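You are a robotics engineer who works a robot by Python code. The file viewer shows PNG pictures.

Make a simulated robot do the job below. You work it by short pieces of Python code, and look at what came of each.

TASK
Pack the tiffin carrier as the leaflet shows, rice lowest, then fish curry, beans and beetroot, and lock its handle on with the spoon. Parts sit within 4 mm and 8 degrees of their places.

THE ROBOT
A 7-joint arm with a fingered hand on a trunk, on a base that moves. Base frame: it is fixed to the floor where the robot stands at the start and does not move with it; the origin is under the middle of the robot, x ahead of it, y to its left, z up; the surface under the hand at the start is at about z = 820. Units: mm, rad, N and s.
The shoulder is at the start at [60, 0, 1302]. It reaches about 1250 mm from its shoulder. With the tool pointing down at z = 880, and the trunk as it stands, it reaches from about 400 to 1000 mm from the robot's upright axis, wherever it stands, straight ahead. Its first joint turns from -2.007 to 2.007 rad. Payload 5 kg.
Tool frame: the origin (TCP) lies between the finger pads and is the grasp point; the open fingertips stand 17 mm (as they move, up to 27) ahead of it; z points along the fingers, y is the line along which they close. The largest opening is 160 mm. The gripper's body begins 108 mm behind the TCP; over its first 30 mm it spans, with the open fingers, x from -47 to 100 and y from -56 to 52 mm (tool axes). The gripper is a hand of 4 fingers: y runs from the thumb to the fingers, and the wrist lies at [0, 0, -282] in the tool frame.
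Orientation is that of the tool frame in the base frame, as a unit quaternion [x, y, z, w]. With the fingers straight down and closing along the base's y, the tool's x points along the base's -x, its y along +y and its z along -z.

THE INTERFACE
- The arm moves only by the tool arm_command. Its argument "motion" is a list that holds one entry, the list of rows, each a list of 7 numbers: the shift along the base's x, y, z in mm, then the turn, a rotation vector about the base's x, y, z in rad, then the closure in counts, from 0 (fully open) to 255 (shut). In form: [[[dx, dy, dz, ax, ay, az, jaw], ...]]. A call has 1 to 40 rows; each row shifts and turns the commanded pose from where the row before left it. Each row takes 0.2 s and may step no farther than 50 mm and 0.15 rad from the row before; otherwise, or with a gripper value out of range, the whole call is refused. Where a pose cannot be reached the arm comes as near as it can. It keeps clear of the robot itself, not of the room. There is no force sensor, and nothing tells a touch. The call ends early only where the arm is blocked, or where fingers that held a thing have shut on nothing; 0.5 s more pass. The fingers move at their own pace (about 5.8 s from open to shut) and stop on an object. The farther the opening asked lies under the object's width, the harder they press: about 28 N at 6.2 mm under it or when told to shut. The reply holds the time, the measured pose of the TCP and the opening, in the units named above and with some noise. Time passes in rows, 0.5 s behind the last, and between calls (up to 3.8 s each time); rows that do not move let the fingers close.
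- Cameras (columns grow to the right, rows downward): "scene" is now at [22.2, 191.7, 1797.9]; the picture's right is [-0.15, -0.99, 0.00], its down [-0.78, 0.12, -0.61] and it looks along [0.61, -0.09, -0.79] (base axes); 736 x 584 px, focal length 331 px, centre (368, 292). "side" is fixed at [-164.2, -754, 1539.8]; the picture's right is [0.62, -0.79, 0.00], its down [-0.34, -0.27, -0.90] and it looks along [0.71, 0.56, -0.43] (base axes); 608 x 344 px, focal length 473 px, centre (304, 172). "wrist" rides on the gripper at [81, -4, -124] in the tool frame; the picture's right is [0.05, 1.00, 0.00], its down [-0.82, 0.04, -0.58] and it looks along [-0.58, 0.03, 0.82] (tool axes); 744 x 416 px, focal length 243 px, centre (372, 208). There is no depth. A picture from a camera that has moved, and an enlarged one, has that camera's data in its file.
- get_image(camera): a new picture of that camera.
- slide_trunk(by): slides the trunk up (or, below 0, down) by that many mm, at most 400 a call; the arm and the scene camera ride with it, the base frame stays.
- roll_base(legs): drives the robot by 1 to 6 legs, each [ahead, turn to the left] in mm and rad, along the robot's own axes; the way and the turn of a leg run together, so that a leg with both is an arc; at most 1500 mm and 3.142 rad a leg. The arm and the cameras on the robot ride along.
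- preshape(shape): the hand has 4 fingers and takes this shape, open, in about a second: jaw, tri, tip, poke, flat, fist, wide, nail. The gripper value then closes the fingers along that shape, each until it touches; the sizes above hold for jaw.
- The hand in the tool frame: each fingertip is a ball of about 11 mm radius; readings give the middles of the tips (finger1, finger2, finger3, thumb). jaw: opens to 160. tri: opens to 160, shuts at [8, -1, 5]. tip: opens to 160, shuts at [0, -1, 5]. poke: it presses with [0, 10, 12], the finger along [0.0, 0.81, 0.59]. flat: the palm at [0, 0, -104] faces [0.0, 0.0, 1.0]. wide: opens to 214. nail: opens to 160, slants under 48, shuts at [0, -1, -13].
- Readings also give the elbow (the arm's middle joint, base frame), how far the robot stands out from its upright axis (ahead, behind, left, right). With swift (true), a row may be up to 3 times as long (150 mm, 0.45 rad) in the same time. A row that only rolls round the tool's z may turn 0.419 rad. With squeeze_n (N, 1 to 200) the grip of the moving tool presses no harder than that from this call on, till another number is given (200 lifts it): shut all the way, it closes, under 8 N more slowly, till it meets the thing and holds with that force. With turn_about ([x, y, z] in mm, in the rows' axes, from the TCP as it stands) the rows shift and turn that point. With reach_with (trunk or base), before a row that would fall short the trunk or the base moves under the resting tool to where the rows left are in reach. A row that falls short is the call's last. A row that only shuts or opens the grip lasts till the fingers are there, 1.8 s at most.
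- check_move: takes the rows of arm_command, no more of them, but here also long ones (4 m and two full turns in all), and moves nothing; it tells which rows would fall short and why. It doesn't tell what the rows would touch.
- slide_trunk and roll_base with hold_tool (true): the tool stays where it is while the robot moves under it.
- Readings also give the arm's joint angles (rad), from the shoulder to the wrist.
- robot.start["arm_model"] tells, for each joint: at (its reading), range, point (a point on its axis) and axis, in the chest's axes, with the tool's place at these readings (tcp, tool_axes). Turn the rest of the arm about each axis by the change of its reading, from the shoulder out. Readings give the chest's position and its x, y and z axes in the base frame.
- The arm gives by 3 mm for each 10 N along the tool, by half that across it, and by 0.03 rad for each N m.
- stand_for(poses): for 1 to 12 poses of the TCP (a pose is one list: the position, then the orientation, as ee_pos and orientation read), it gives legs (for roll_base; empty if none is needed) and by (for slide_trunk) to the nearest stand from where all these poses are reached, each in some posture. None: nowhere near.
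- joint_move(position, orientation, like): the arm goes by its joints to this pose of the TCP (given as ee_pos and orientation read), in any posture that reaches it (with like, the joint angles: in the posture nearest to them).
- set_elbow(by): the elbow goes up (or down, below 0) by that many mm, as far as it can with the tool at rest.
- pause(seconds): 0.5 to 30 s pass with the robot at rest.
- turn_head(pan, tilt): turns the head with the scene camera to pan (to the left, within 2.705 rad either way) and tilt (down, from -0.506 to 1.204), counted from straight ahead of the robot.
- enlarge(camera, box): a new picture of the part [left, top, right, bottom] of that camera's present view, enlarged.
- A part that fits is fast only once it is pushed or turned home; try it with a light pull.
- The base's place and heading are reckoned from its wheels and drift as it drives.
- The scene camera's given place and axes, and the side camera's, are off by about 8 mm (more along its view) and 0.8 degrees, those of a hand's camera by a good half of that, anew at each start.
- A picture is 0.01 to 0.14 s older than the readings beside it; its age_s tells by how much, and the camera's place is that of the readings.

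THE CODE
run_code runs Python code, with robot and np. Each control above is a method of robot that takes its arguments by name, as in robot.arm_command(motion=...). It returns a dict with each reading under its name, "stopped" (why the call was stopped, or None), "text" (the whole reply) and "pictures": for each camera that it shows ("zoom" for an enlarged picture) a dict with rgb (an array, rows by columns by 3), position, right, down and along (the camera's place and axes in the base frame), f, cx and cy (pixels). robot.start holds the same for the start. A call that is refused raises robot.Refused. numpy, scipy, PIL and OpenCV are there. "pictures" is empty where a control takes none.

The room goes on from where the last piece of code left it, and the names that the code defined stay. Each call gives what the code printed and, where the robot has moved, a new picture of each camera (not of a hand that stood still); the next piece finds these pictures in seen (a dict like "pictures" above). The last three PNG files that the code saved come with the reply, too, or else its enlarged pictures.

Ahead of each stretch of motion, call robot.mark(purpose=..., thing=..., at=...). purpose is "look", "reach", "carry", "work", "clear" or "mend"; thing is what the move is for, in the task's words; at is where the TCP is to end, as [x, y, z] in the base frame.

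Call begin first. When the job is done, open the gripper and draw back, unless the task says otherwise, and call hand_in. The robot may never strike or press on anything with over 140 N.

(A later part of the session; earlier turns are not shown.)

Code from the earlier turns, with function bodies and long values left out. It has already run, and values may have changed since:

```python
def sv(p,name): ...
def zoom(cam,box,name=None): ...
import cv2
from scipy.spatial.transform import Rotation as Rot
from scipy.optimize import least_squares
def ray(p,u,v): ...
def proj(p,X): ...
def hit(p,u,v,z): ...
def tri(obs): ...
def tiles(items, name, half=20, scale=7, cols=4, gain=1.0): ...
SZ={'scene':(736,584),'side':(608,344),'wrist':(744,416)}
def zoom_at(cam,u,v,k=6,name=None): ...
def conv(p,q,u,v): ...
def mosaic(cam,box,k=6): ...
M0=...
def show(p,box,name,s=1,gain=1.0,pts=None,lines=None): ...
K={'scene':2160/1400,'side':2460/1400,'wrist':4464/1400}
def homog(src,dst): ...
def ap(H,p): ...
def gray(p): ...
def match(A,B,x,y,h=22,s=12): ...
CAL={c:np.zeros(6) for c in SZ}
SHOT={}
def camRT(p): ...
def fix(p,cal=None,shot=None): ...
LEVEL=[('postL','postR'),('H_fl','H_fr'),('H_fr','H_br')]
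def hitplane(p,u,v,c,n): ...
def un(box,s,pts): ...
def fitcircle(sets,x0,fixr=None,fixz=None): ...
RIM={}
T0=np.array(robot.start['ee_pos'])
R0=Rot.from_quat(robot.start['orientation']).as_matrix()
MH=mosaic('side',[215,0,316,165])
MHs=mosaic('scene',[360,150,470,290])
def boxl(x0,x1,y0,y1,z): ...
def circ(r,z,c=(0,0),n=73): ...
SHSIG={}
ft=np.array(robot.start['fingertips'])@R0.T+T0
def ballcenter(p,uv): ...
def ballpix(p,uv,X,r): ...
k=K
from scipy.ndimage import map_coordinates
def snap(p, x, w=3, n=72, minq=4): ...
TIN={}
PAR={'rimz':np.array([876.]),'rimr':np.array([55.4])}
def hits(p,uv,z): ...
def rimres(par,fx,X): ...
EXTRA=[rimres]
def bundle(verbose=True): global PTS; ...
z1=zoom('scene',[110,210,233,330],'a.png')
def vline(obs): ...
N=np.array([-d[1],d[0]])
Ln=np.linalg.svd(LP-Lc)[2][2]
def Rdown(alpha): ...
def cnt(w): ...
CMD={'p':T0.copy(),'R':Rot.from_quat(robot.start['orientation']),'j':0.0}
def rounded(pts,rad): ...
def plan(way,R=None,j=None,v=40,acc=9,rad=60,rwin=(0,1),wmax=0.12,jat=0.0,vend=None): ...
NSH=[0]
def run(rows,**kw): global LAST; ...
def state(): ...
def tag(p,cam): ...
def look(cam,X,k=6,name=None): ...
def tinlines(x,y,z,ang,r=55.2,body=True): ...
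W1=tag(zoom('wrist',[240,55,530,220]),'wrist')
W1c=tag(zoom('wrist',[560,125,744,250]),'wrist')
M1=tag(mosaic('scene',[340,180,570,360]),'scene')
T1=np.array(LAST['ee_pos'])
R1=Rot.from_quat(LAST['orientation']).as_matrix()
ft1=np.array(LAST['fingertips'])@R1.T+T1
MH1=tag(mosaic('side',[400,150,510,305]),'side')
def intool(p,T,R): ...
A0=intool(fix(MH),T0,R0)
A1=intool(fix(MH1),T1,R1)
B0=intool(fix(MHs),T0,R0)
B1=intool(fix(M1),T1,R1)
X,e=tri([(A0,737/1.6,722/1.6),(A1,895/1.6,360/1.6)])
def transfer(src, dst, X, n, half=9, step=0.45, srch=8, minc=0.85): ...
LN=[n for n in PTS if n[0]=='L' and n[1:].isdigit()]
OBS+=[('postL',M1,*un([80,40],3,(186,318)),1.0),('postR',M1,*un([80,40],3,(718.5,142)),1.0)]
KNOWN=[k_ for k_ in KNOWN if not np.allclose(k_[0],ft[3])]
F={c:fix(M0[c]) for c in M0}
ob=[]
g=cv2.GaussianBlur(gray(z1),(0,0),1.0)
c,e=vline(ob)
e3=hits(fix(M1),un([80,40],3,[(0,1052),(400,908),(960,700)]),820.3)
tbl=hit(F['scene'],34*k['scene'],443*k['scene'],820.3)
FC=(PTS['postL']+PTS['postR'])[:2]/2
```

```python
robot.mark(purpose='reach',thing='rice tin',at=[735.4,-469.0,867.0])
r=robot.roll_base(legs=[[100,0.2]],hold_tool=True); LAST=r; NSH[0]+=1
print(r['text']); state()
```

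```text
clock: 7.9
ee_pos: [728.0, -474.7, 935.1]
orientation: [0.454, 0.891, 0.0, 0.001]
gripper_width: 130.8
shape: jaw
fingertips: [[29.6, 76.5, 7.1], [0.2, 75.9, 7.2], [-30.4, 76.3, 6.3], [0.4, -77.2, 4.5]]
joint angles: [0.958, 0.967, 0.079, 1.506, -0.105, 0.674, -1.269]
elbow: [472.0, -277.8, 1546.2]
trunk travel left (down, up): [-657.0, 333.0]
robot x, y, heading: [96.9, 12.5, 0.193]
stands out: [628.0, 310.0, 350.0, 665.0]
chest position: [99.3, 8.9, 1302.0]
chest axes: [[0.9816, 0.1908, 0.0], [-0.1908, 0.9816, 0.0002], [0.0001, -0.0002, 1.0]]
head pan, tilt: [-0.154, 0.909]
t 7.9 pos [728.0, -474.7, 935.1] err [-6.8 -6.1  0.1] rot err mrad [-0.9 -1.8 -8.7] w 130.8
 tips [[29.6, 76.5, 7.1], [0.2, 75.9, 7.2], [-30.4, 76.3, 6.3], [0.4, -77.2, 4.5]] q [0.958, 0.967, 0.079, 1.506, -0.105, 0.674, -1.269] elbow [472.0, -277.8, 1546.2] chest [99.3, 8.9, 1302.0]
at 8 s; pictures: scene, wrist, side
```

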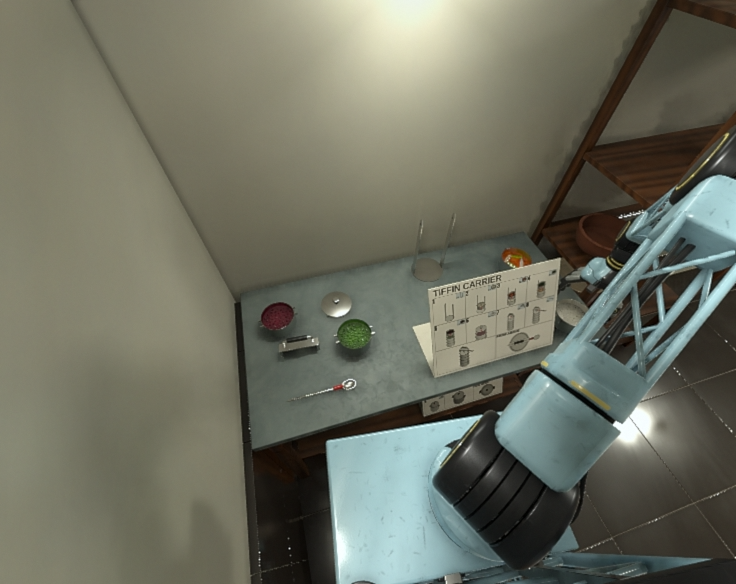

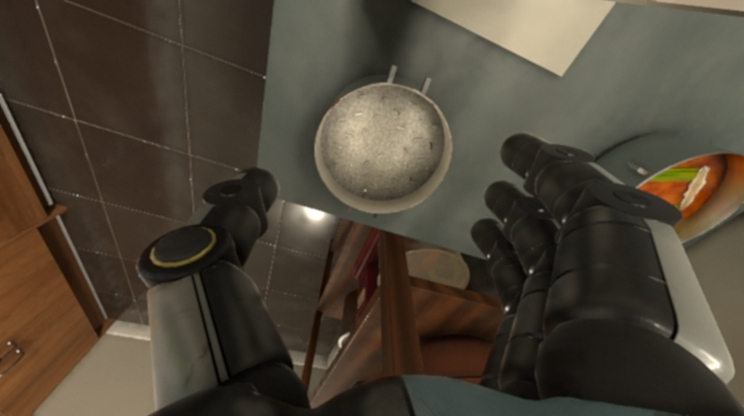

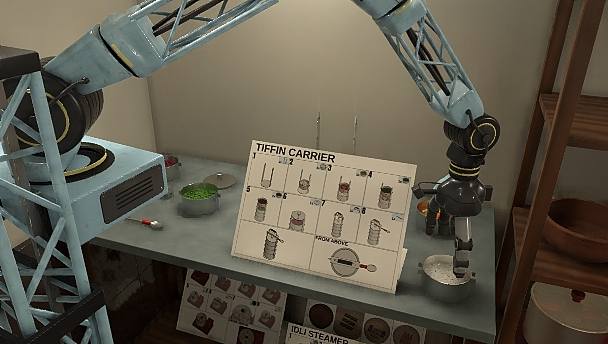

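```python
W2=tag(zoom('wrist',[240,55,530,220]),'wrist')
M2=tag(mosaic('scene',[250,200,600,410]),'scene')
T2=np.array(LAST['ee_pos']); R2=Rot.from_quat(LAST['orientation']).as_matrix()
PAR['odo']=np.array([0.,0,0,0,0,-8])
ODO=PAR['odo']
def fix(p,cal=None,shot=None,odo=None):
    cal=CAL if cal is None else cal; shot=SHOT if shot is None else shot; odo=PAR['odo'] if odo is None else odo
    p=p.get('raw',p)
    A,t=camRT(p); c=cal[p['cam']]+shot.get(p.get('shot'),0)
    t=t+A@c[:3]; A=A@Rot.from_rotvec(c[3:]/1000).as_matrix()
    if p['cam']=='side' or int(p['shot'][5:])<2:
        G=Rot.from_rotvec(odo[3:]/1000).as_matrix(); A=G@A; t=G@t+odo[:3]
    q=dict(p); q.update(position=t,right=A[:,0],down=A[:,1],along=A[:,2],raw=p); return q
def toNew(X,odo): return np.atleast_2d(X)@Rot.from_rotvec(odo[3:]/1000).as_matrix().T+odo[:3]
print(seen['side']['position'])
odo=np.array([0.,0,0,0,0,-9]); odo[:2]=(T2-toNew(T1,odo)[0])[:2]+[1,1]; PAR['odo']=odo
Gm=Rot.from_rotvec(odo[3:]/1000).as_matrix(); nn=0
for n in LN:
    q=transfer(fix(M0['side']),fix(M2),toNew(PTS[n],odo)[0],Gm@Ln)
    if q is not None: OBS.append((n,M2,*q,1.0)); nn+=1
print(nn)
x=np.r_[toNew([*PAR['rice'],874.6],odo)[0],55.1]
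for w in (8,3,2):
    e=snap(W2,x,w=w,n=24); x,er=fitcircle([(fix(W2),e)],x); print(x,er,len(e))
W2e=e
items=[(M2,*proj(fix(M2),toNew(PTS[n],odo))[0],n) for n in ['postL','postR','H_fl','H_fr','H_br','knob']]
tiles(items,'a.png',gain='auto',half=25,scale=6,cols=3)
show(W2,[150,0,600,416],'b.png',s=3,pts=e)
```

```text
[-164.2 -754.  1539.8]
51
[ 673.76  -415.571 1059.224    0.   ] 0.0 23
[ 673.76  -415.571 1059.224    0.   ] 0.0 20
[ 673.76  -415.571 1059.224    0.   ] 0.0 22
at 8 s; pictures: a.png, b.png
```

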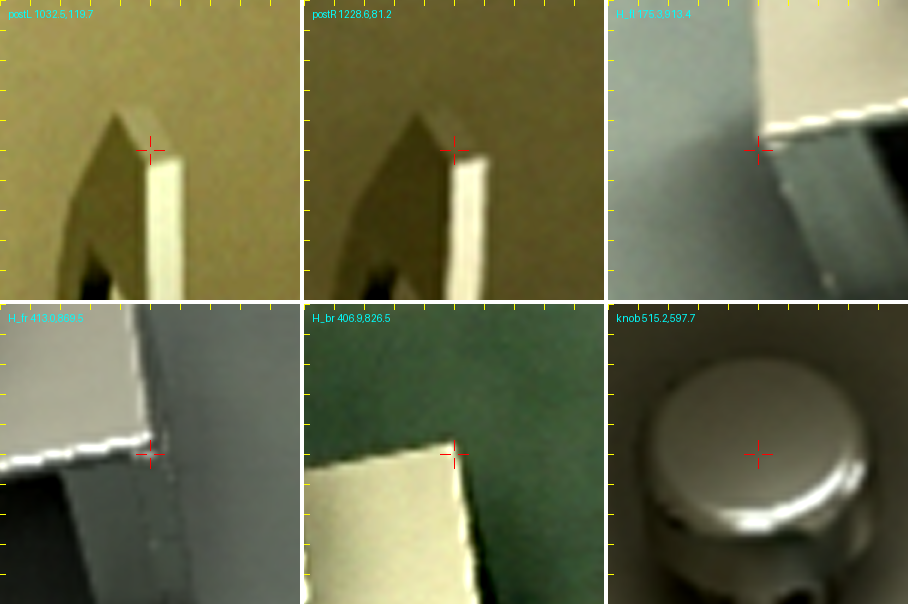

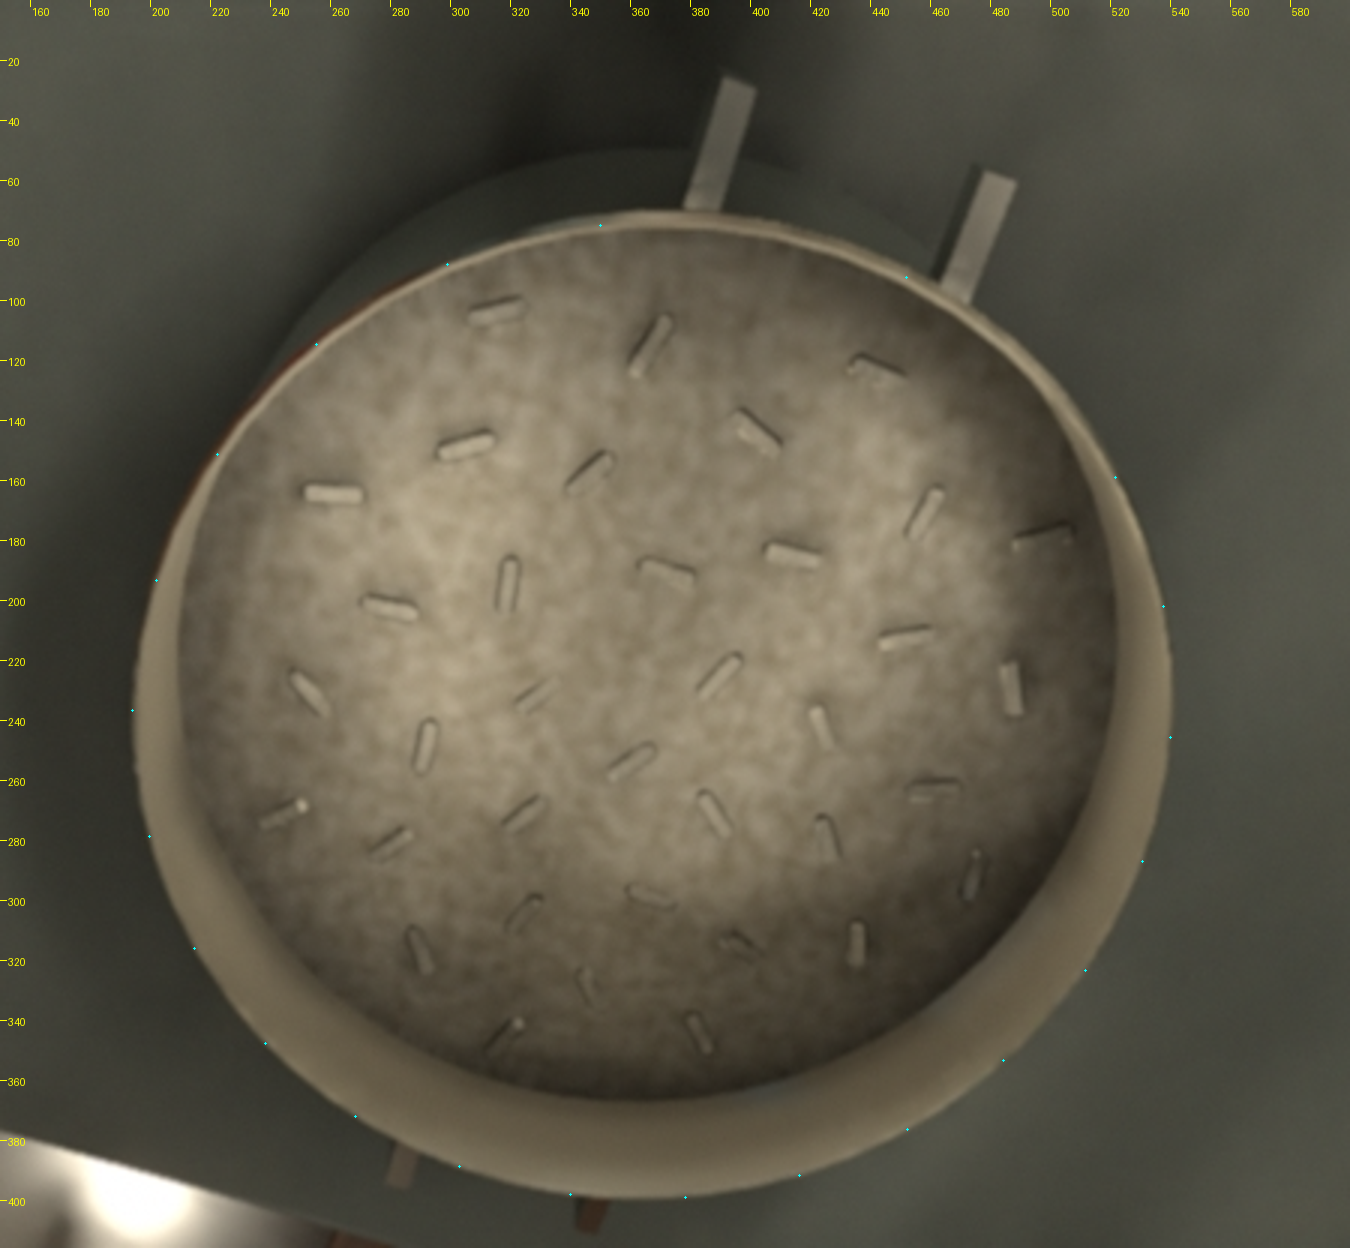

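```python
offs={'postL':(-4,-15),'postR':(-4,-15),'H_fl':(2,-12),'H_fr':(2,-16),'H_br':(2,-13),'knob':(0,-11)}
for p,u,v,n in items: OBS.append((n,M2,u+offs[n][0]/6,v+offs[n][1]/6,1.0))
x=np.r_[toNew([*PAR['rice'],874.6],odo)[0],55.1]
for w in (8,3,2):
    e=snap(W2,x,w=w,n=24); x,er=fitcircle([(fix(W2),e)],x,fixr=55.2); print(x,er,len(e))
RIM['rice'].append((W2,e))
for n,a,b in [('Q1',(744,83),(757,90)),('Q2',(975,167),(985,170))]:
    OBS+=[(n,W1,*un([150,0],3,a),0.7),(n,W2,*un([150,0],3,b),0.7)]
for n in TIN: PAR[n]=toNew([*PAR[n],0],odo)[0,:2]
def bundle(verbose=True):
    global PTS
    from collections import Counter
    cnt=Counter(o[0] for o in OBS)
    names=sorted(n for n in cnt if cnt[n]>1); ni={n:i for i,n in enumerate(names)}
    obs=[o for o in OBS if o[0] in ni]
    pics={}
    for o in obs: pics.setdefault(id(o[1]),[o[1],[]])[1].append(o)
    shots=sorted({p['shot'] for p in [q for q,_ in pics.values()]+[q for n in RIM for q,_ in RIM[n]]+[k[1] for k in KNOWN] if p['cam']!='side'})
    X0=np.array([tri([(fix(o[1]),o[2],o[3]) for o in obs if o[0]==n])[0] for n in names])
    cams=list(SZ); ns=len(shots); pk=list(PAR); po=np.cumsum([0]+[len(PAR[k]) for k in pk])+18+6*ns
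    pri={'scene':np.array([6,6,10,12,12,12.]),'side':np.array([6,6,10,12,12,12.]),'wrist':np.array([3.5,3.5,6,7,7,7.])}
    G=[(p,np.array([ni[o[0]] for o in os]),np.array([o[2:4] for o in os]),np.array([o[4] for o in os])) for p,os in pics.values()]
    def unpack(x): return {c:x[6*i:6*i+6] for i,c in enumerate(cams)},{s:x[18+6*i:24+6*i] for i,s in enumerate(shots)},{k:x[po[i]:po[i+1]] for i,k in enumerate(pk)},x[po[-1]:].reshape(-1,3)
    cache={}
    kn=lambda Xk,p,odo: toNew(Xk,odo) if int(p['shot'][len(p['cam']):])<2 else Xk
    def res(x):
        cal,sh,par,X=unpack(x); r=[]
        def fx(p):
            key=(cal[p['cam']]+sh.get(p.get('shot'),0)).tobytes()+par['odo'].tobytes(); c=cache.get(id(p))
            if c is None or c[0]!=key: c=cache[id(p)]=(key,fix(p,cal,sh,par['odo']))
            return c[1]
        for p,ii,uv,sg in G: r.append(((proj(fx(p),X[ii])-uv)/sg[:,None]).ravel())
        r+=[cal[c]/pri[c] for c in cams]+[sh[s]/SHSIG.get(s,np.array([.3,.3,.3,1.5,1.5,1.5])) for s in shots]
        r.append(np.array([(X[ni[a],2]-X[ni[b],2])/0.2 for a,b in LEVEL if a in ni and b in ni]))
        r.append(par['odo']/np.array([20,20,.1,.1,.1,30]))
        for Xk,p,u,v,sg in KNOWN: r.append((proj(fx(p),kn(Xk,p,par['odo']))[0]-(u,v))/np.array(sg))
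        for f in EXTRA: r.append(f(par,fx,lambda n:X[ni[n]]))
        return np.concatenate(r)
    x0=np.concatenate([CAL[c] for c in cams]+[SHOT.get(s,np.zeros(6)) for s in shots]+[PAR[k] for k in pk]+[X0.ravel()])
    s=least_squares(res,x0,loss='soft_l1',f_scale=2.0,max_nfev=30)
    cal,sh,par,X=unpack(s.x); CAL.update(cal); SHOT.update(sh); PAR.update(par); PTS={n:X[ni[n]] for n in names}
    sd=np.sqrt(np.diag(np.linalg.inv(s.jac.T@s.jac))); sc,_,sp,sX=unpack(sd)
    if verbose:
        for c in cams: print(c,CAL[c].round(1),'+-',sc[c].round(1))
        for k in shots: print(' ',k,SHOT[k].round(1))
        for p,ii,uv,sg in G:
            e=np.linalg.norm(proj(fix(p),X[ii])-uv,axis=1); print(p['shot'],len(ii),'rms',np.sqrt((e**2).mean()).round(2),'max',names[ii[e.argmax()]],e.max().round(1))
        for Xk,p,u,v,sg in KNOWN: print('known',p['shot'],(proj(fix(p),kn(Xk,p,PAR['odo']))[0]-(u,v)).round(1),end='; ')
        print()
        for k in pk: print(k,PAR[k].round(2),sp[k].round(1))
        for n in names:
            if not(n[0] in 'LQ' and n[1:].isdigit()): print(n,PTS[n].round(1),sX[ni[n]].round(1))
bundle()
d=PTS['postR']-PTS['postL']; FA=np.degrees(np.arctan2(d[1],d[0])); FC=(PTS['postL']+PTS['postR'])[:2]/2; print(FA,FC,np.linalg.norm(d))
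d=(PTS['Q1']+PTS['Q2'])[:2]/2-PAR['rice']; print('rice lug',np.degrees(np.arctan2(d[1],d[0])))
```

```text
[ 731.105 -474.722  873.993   55.2  ] 0.26 23
[ 731.07  -474.587  874.162   55.2  ] 0.08 20
[ 731.088 -474.61   874.149   55.2  ] 0.07 23
scene [  7.   -8.1   0.4 -14.8   2.   -0.1] +- [1.2 1.4 1.2 1.6 1.4 1.5]
side [  5.8  -3.3  -1.4  -3.3  -6.6 -15.6] +- [1.9 1.3 1.1 1.  1.6 0.7]
wrist [-5.7  1.6  0.7  0.9 -4.8 -2.2] +- [0.6 0.5 0.7 2.  1.9 1.8]
  scene0 [-0.  -0.  -0.1  0.   0.1  0. ]
  scene1 [ 0.   0.  -0.   0.1 -0.1 -0.1]
  scene2 [ 0.   0.   0.1 -0.3  0.   0.1]
  wrist0 [-0.  -0.2  0.2  1.  -0.3 -0.2]
  wrist1 [-0.   0.2 -0.1 -0.7  0.1 -0.1]
  wrist2 [ 0.   0.  -0.1 -0.3  0.   0.1]
scene0 56 rms 0.19 max H_fr 0.8
wrist0 52 rms 0.08 max H_fr 0.3
side0 57 rms 0.2 max H_fl 1.1
scene1 53 rms 0.11 max L14 0.2
scene2 57 rms 0.14 max H_fr 0.4
wrist1 2 rms 0.2 max Q2 0.3
wrist2 2 rms 0.2 max Q2 0.3
known wrist0 [-1.  -0.2]; known wrist0 [-0.9  0.4]; known wrist0 [-5.5 -2.2]; known side0 [-0.1  0.5]; known side0 [ 0.5 -0.5]; known side0 [ 0.1 -0.4]; known scene0 [0.5 2. ]; known side1 [ 0.8 -1.6]; known side1 [-0.5 -1. ]; 
rimz [874.34] [0.7]
rimr [55.38] [0.1]
rice [ 731.17 -474.54] [0.9 0.6]
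curry [ 972.73 -342.06] [1.2 0.8]
beans [622.1  256.16] [1.1 0.9]
beet [679.59 516.07] [1.5 1.3]
odo [-0.65  0.79 -0.01 -0.01  0.01 -8.29] [0.7 0.9 0.1 0.1 0.1 1.3]
H_br [613.2 374.8 855.6] [1.3 1.1 0.8]
H_fl [556.9 489.7 855.6] [1.5 1.2 0.9]
H_fr [587.4 368.2 855.6] [1.3 1.1 0.8]
knob [768.2 331.2 854.6] [1.5 1.1 1.1]
postL [ 931.6   48.4 1086.4] [1.1 1.  0.7]
postR [ 967.8  -61.7 1086.4] [1.1 0.9 0.7]
-71.75965595948047 [949.697  -6.668] 115.93279887059799
rice lug 112.11347412886286
at 8 s; pictures: none, as the robot has not moved
```

```python
CMD['p']=T2.copy(); CMD['R']=Rot.from_matrix(R2)
robot.mark(purpose='reach',thing='rice tin',at=[731.1,-474.6,864.0])
rows=plan([[731.1,-474.6,905],[731.1,-474.6,864]],R=Rdown(131.1),v=22,acc=8,rad=15,rwin=(0,0.6))
rows+=[[0,0,0,0,0,0,CMD['j']],[0,0,0,0,0,0,255]]
r=run(rows,squeeze_n=22); print(r['text'])
```

```text
t 14.8 pos [728.8, -479.1, 872.1] err [-2.3 -4.5  8.1] rot err mrad [-25.   22.4  -0.5] w 36.7
 tips [[30.2, 2.8, 3.0], [-0.1, 3.4, 3.1], [-29.9, 3.4, 2.6], [0.7, -51.7, 3.1]] q [0.939, 1.073, 0.065, 1.454, -0.154, 0.623, -1.309] elbow [496.8, -288.4, 1504.6] chest [97.5, 9.8, 1302.1]
clock: 14.8
ee_pos: [728.8, -479.1, 872.1]
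orientation: [0.414, 0.91, -0.016, -0.005]
gripper_width: 36.7
shape: jaw
fingertips: [[30.2, 2.8, 3.0], [-0.1, 3.4, 3.1], [-29.9, 3.4, 2.6], [0.7, -51.7, 3.1]]
joint angles: [0.939, 1.073, 0.065, 1.454, -0.154, 0.623, -1.309]
elbow: [496.8, -288.4, 1504.6]
joints allow a turn about the tool's z of: [5.061, -2.269]
trunk travel left (down, up): [-657.0, 333.0]
robot x, y, heading: [96.8, 12.5, 0.193]
stands out: [603.0, 310.0, 350.0, 663.0]
chest position: [97.5, 9.8, 1302.1]
chest axes: [[0.9817, 0.1902, 0.0007], [-0.1902, 0.9817, -0.0003], [-0.0007, 0.0002, 1.0]]
head pan, tilt: [-0.154, 0.909]
at 15 s; pictures: scene, wrist, side
```

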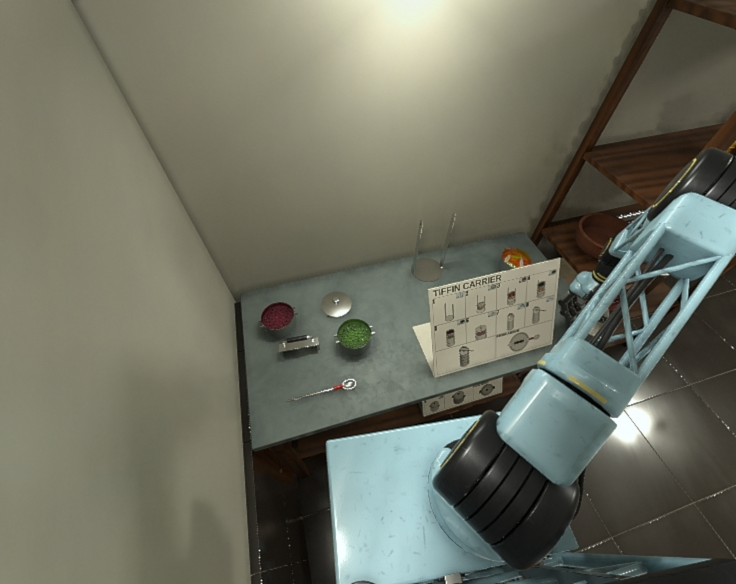

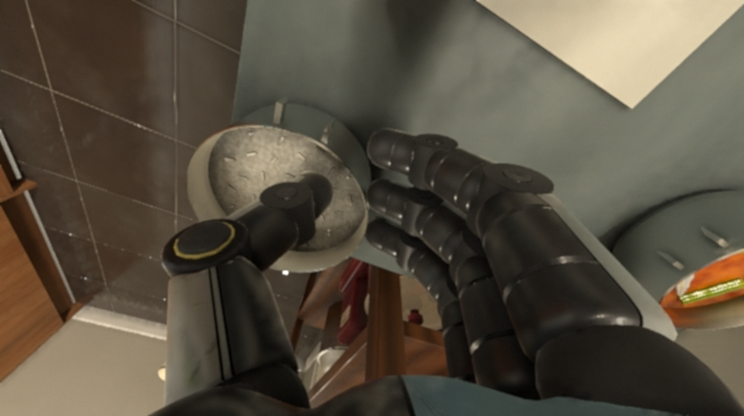

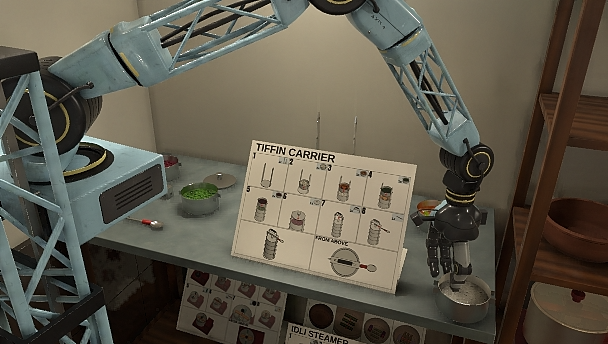

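```python
print(np.array(rows).round(2))
W3=tag(zoom('wrist',[150,70,520,290]),'wrist'); S3=tag(zoom('side',[385,225,525,340]),'side')
show(W3,[0,0,744,416],'a.png',s=2,gain=1.5); show(S3,[0,0,608,344],'b.png',s=2.4,gain=1.5)
print(W3['position'],seen['wrist']['position'],LAST['pictures'].keys())
```

```text
[[  0.5    0.02  -4.86   0.     0.     0.02  48.  ]
 [  1.21   0.04 -11.81   0.     0.     0.03  48.  ]
 [  1.23   0.04 -18.81   0.     0.     0.03  48.  ]
 [  0.16   0.01 -18.85   0.     0.     0.01  48.  ]
 [  0.     0.   -11.87   0.     0.     0.    48.  ]
 [  0.     0.    -4.89   0.     0.     0.    48.  ]
 [  0.     0.     0.     0.     0.     0.    48.  ]
 [  0.     0.     0.     0.     0.     0.   255.  ]]
[ 675.5 -416.1  994.8] [ 675.5 -416.1  994.8] dict_keys([])
at 15 s; pictures: a.png, b.png
```

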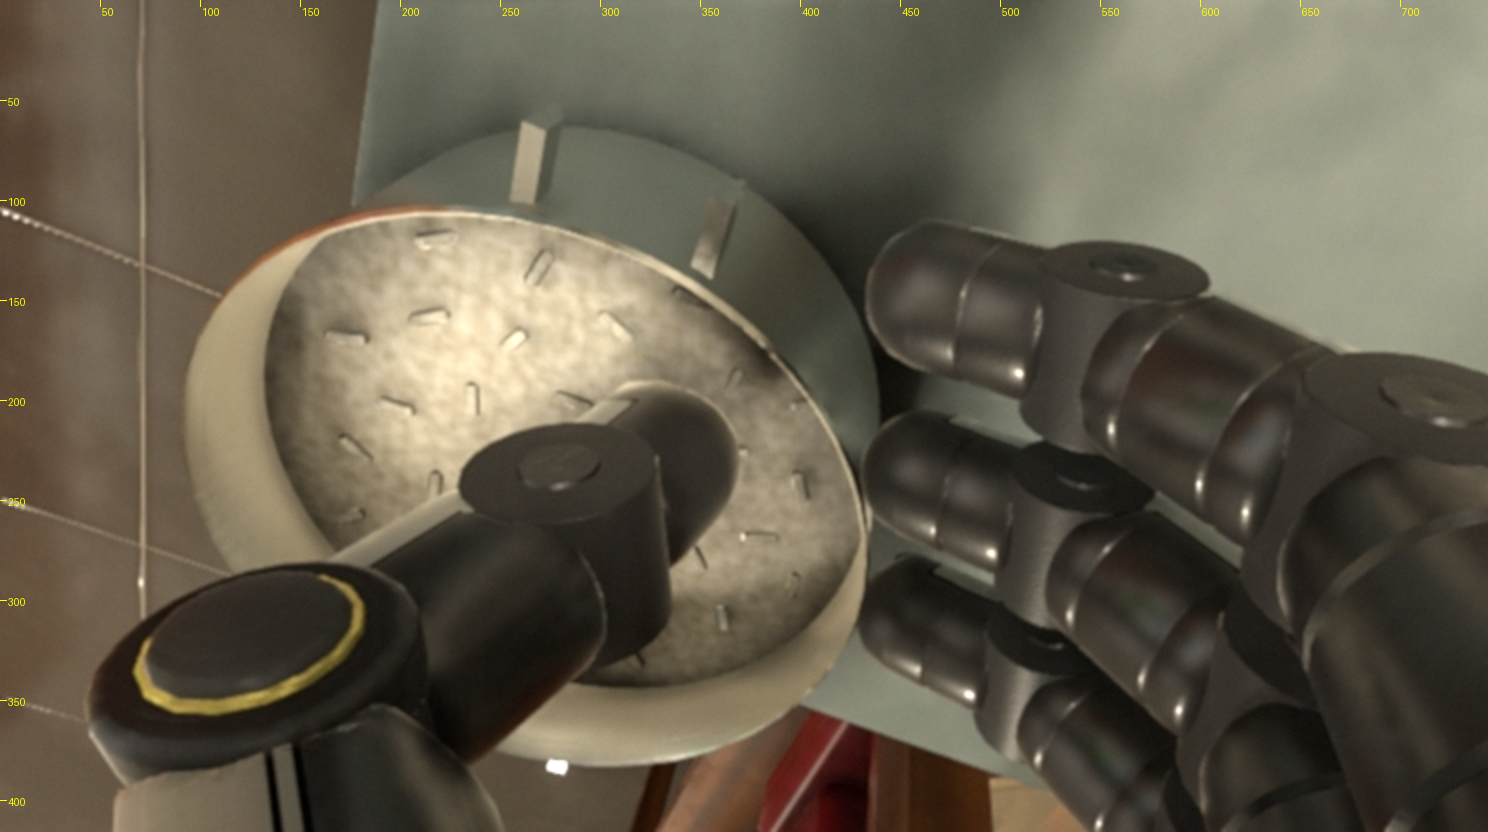

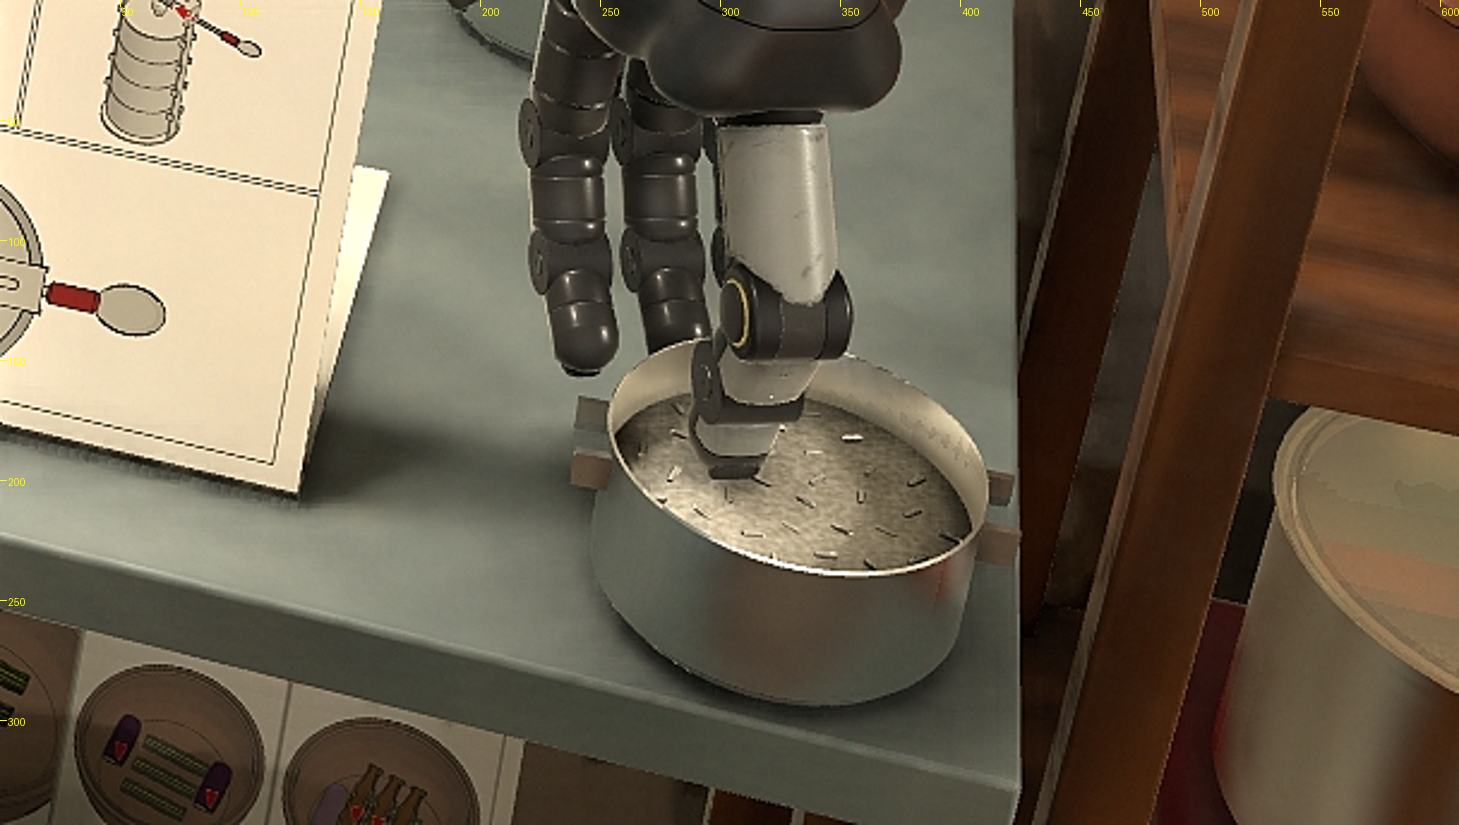

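```python
T3=np.array(LAST['ee_pos']); R3=Rot.from_quat(LAST['orientation']).as_matrix(); ft3=np.array(LAST['fingertips'])@R3.T+T3; print(ft3)
x,e=fitcircle([(fix(W3),np.array([(420,206),(260,262),(184,410),(230,568),(620,766),(800,705),(870,520),(770,345),(600,235)])/2),(fix(S3),np.array([(608,415),(650,358),(900,376),(990,490),(940,560),(840,576),(700,527)])/2.4)],[690,-515,874,55]); print(x,e)
Gm=Rot.from_rotvec(PAR['odo'][3:]/1000).as_matrix(); a=np.radians(FA); U=np.array([np.cos(a),np.sin(a)]); N=np.array([-U[1],U[0]])
F={c:fix(M0[c]) for c in M0}
tfr=hit(F['side'],1350*K['side'],972*K['side'],820.3); print('corner',tfr[:2]@N,tfr[:2]@U,'tin',x[:2]@N,x[:2]@U,'tin in tool',R3.T@(x[:3]-T3))
print('rice level',fitcircle([(F['side'],un([1880,1200],3,[(230,272),(330,228),(470,212),(650,236),(800,297),(930,395)]))],[731,-474,855,54],fixr=54.2))
print('rice level',fitcircle([(fix(W2),un([150,0],3,[(178,640),(240,880),(430,1055),(640,1100),(900,1022),(1080,810),(1117,620)]))],[731,-474,855,54],fixr=54.2))
show(W3,[0,0,744,416],'a.png',s=2,gain=1.5,pts=proj(fix(W3),ft3),lines=[proj(fix(W3),l) for l in tinlines(*x[:3],115)])
```

```text
[[ 710.999 -454.571  868.883]
 [ 731.358 -477.02   868.889]
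 [ 750.95  -499.471  869.512]
 [ 689.315 -512.597  870.719]]
[ 692.102 -530.401  875.152   55.282] 0.79
corner 431.16235764304867 793.4320492158514 tin 491.3073307629118 720.3800408174817 tin in tool [-14.57  -61.439  -0.948]
rice level (array([ 773.479, -459.346,  823.304,   54.2  ]), np.float64(0.13))
rice level (array([ 730.841, -474.259,  854.277,   54.2  ]), np.float64(0.12))
at 15 s; pictures: a.png
```

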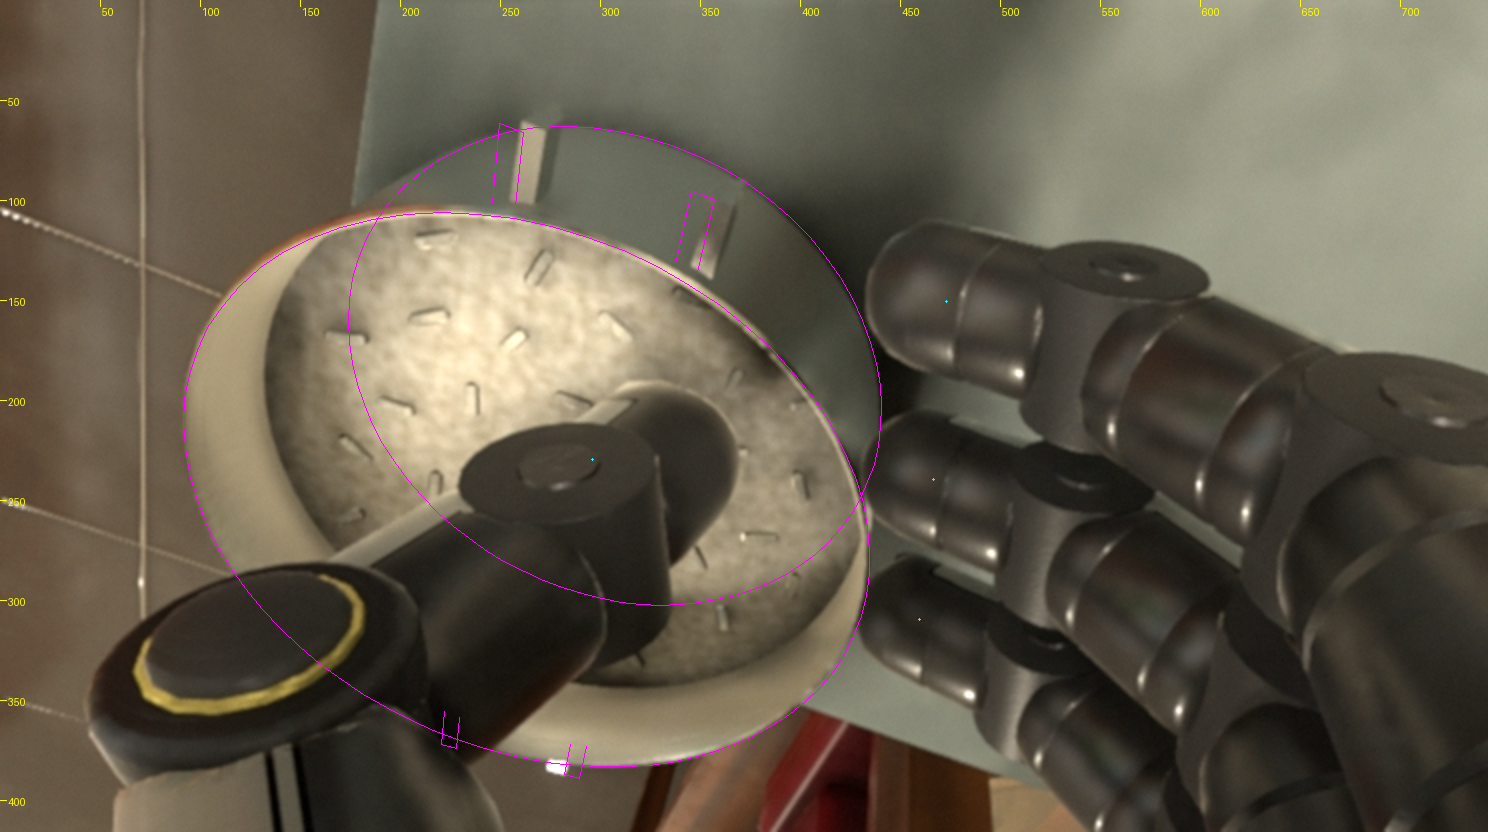

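```python
RX,RY=692.1,-530.4
robot.mark(purpose='mend',thing='rice tin',at=[RX,RY,905.0])
r=run([[0,0,3,0,0,0,cnt(79)],[0,0,3,0,0,0,cnt(79)],[0,0,0,0,0,0,cnt(79)]])
for i in range(3):
    if r['fingertips'][1][1]>12: break
    r=run([[0,0,0,0,0,0,cnt(79)]]*3)
if r['fingertips'][1][1]>12:
    p=CMD['p']
    r=run(plan([[p[0],p[1],912],[RX,RY,908]],j=cnt(130),v=14,acc=6,rad=12,jat=0.3))
W4=tag(zoom('wrist',[220,60,550,245]),'wrist')
```

```text
t 16.1 pos [732.1, -475.1, 873.5] err [ 1.  -0.5  3.5] rot err mrad [-9.3  8.6  2.2] w 85.5
 tips [[30.3, 49.4, 7.2], [-0.2, 50.5, 6.5], [-30.1, 50.1, 5.2], [-0.4, -59.2, 3.5]] q [0.953, 1.07, 0.082, 1.459, -0.145, 0.621, -1.323] elbow [492.8, -295.0, 1506.0] chest [98.2, 11.1, 1303.1]
t 18.8 pos [691.9, -530.2, 908.1] err [-0.2  0.2  0.1] rot err mrad [-2.   5.3  4. ] w 130.2
 tips [[29.6, 74.5, 7.6], [-0.3, 75.0, 6.3], [-29.8, 74.2, 6.8], [-0.2, -77.6, 4.8]] q [1.059, 1.026, 0.105, 1.45, -0.15, 0.674, -1.415] elbow [451.0, -317.0, 1523.6] chest [98.5, 10.8, 1303.1]
at 19 s; pictures: scene, wrist, side, 181_zoom.png
```

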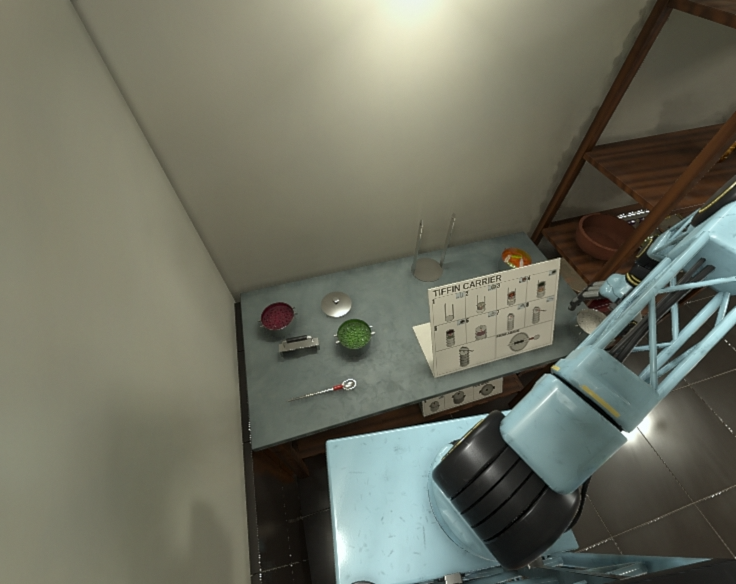

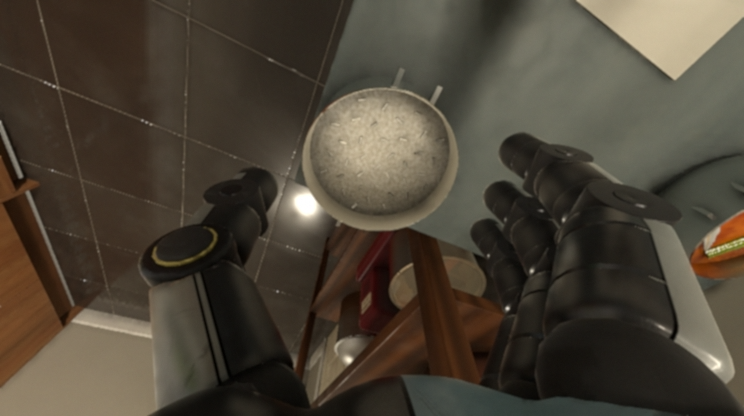

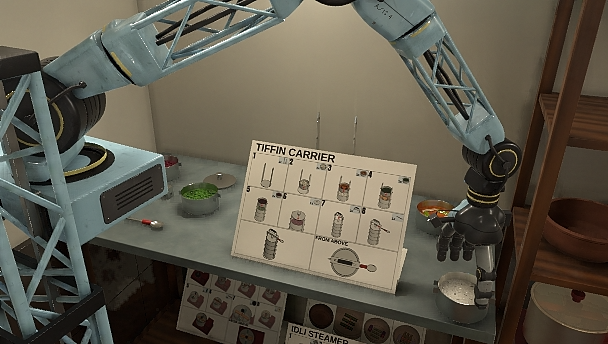

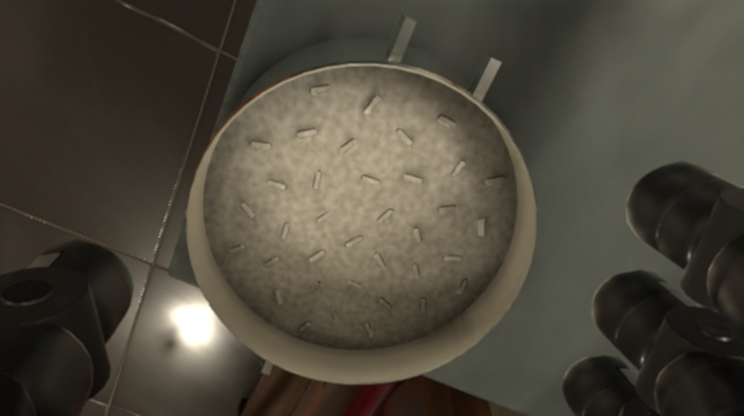

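```python
def meas_tin(p,x0,ang0,ws=(8,3,2),span=12):
    x=np.r_[x0[:3],55.2]
    for w in ws:
        e=snap(p,x,w=w,n=48); f=fix(p)
        s=least_squares(lambda y:np.linalg.norm(hits(f,e,y[2])[:,:2]-y[:2],axis=1)-55.2,x[:3],loss='cauchy',f_scale=0.3); x[:3]=s.x
    g=gray(p); best=[]
    for a in np.arange(ang0-span,ang0+span,0.1):
        ar=np.radians(a); Rz=np.array([[np.cos(ar),-np.sin(ar),0],[np.sin(ar),np.cos(ar),0],[0,0,1]]); sc=0
        for y in (-14.3,-11.2,11.2,14.3):
            v=[]
            for dy in(-.4,.4):
                uv=proj(f,np.array([(r_,y+dy,-5) for r_ in (58,59.5,61,62.5)])@Rz.T+x[:3])-.5; v.append(map_coordinates(g,[uv[:,1],uv[:,0]],order=1).mean())
            sc+=abs(v[1]-v[0])**.7
        best.append((sc,a))
    return x[:3],max(best)[1],np.median(np.abs(s.fun)).round(2)
c,a,e=meas_tin(W4,[RX,RY,874.3],111); print(c,a,e)
show(W4,[150,0,600,416],'a.png',s=2,lines=[proj(fix(W4),l) for l in tinlines(*c,a,body=False)])
if np.hypot(c[0]-RX,c[1]-RY)<4 and abs(c[2]-874.3)<1.5:
    robot.mark(purpose='mend',thing='rice tin',at=[float(c[0]),float(c[1]),855.0])
    rows=plan([[c[0],c[1],895],[c[0],c[1],855]],R=Rdown(a+19),v=16,acc=6,rad=8,rwin=(0,0.5))
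    r=run(rows)
    W5=tag(zoom('wrist',[170,50,600,290]),'wrist')
    r=run([[0,0,0,0,0,0,cnt(106)]],squeeze_n=15)
    W6=tag(zoom('wrist',[170,50,600,290]),'wrist')
    print(meas_tin(W5,c,a),meas_tin(W6,c,a))
    show(W5,[0,0,744,416],'b.png',s=1.8,gain=1.5);show(W6,[0,0,744,416],'c.png',s=1.8,gain=1.5)
```

```text
[ 692.113 -531.328  875.384] 112.39999999999924 0.06
t 20.3 pos [692.5, -531.7, 854.6] err [ 0.4 -0.4 -0.4] rot err mrad [-2.   5.3 -3. ] w 130.2
 tips [[29.6, 74.5, 7.6], [-0.3, 75.0, 6.3], [-29.8, 74.2, 6.8], [-0.2, -77.6, 4.8]] q [1.054, 1.112, 0.098, 1.412, -0.157, 0.627, -1.412] elbow [463.7, -330.9, 1486.0] chest [98.4, 10.8, 1303.1]
t 22.6 pos [692.3, -532.1, 854.6] err [ 0.2 -0.8 -0.4] rot err mrad [-2.   5.3 -3. ] w 102.6
 tips [[29.9, 59.4, 7.5], [0.4, 65.7, 6.3], [-30.3, 59.0, 6.1], [0.4, -64.4, 5.0]] q [1.056, 1.112, 0.099, 1.412, -0.157, 0.627, -1.412] elbow [462.6, -334.1, 1485.0] chest [98.3, 10.7, 1303.1]
(array([ 690.567, -532.064,  876.069]), np.float64(112.69999999999854), np.float64(0.03)) (array([ 691.467, -531.144,  876.181]), np.float64(112.69999999999854), np.float64(0.05))
at 23 s; pictures: scene, wrist, side, a.png, b.png, c.png
```

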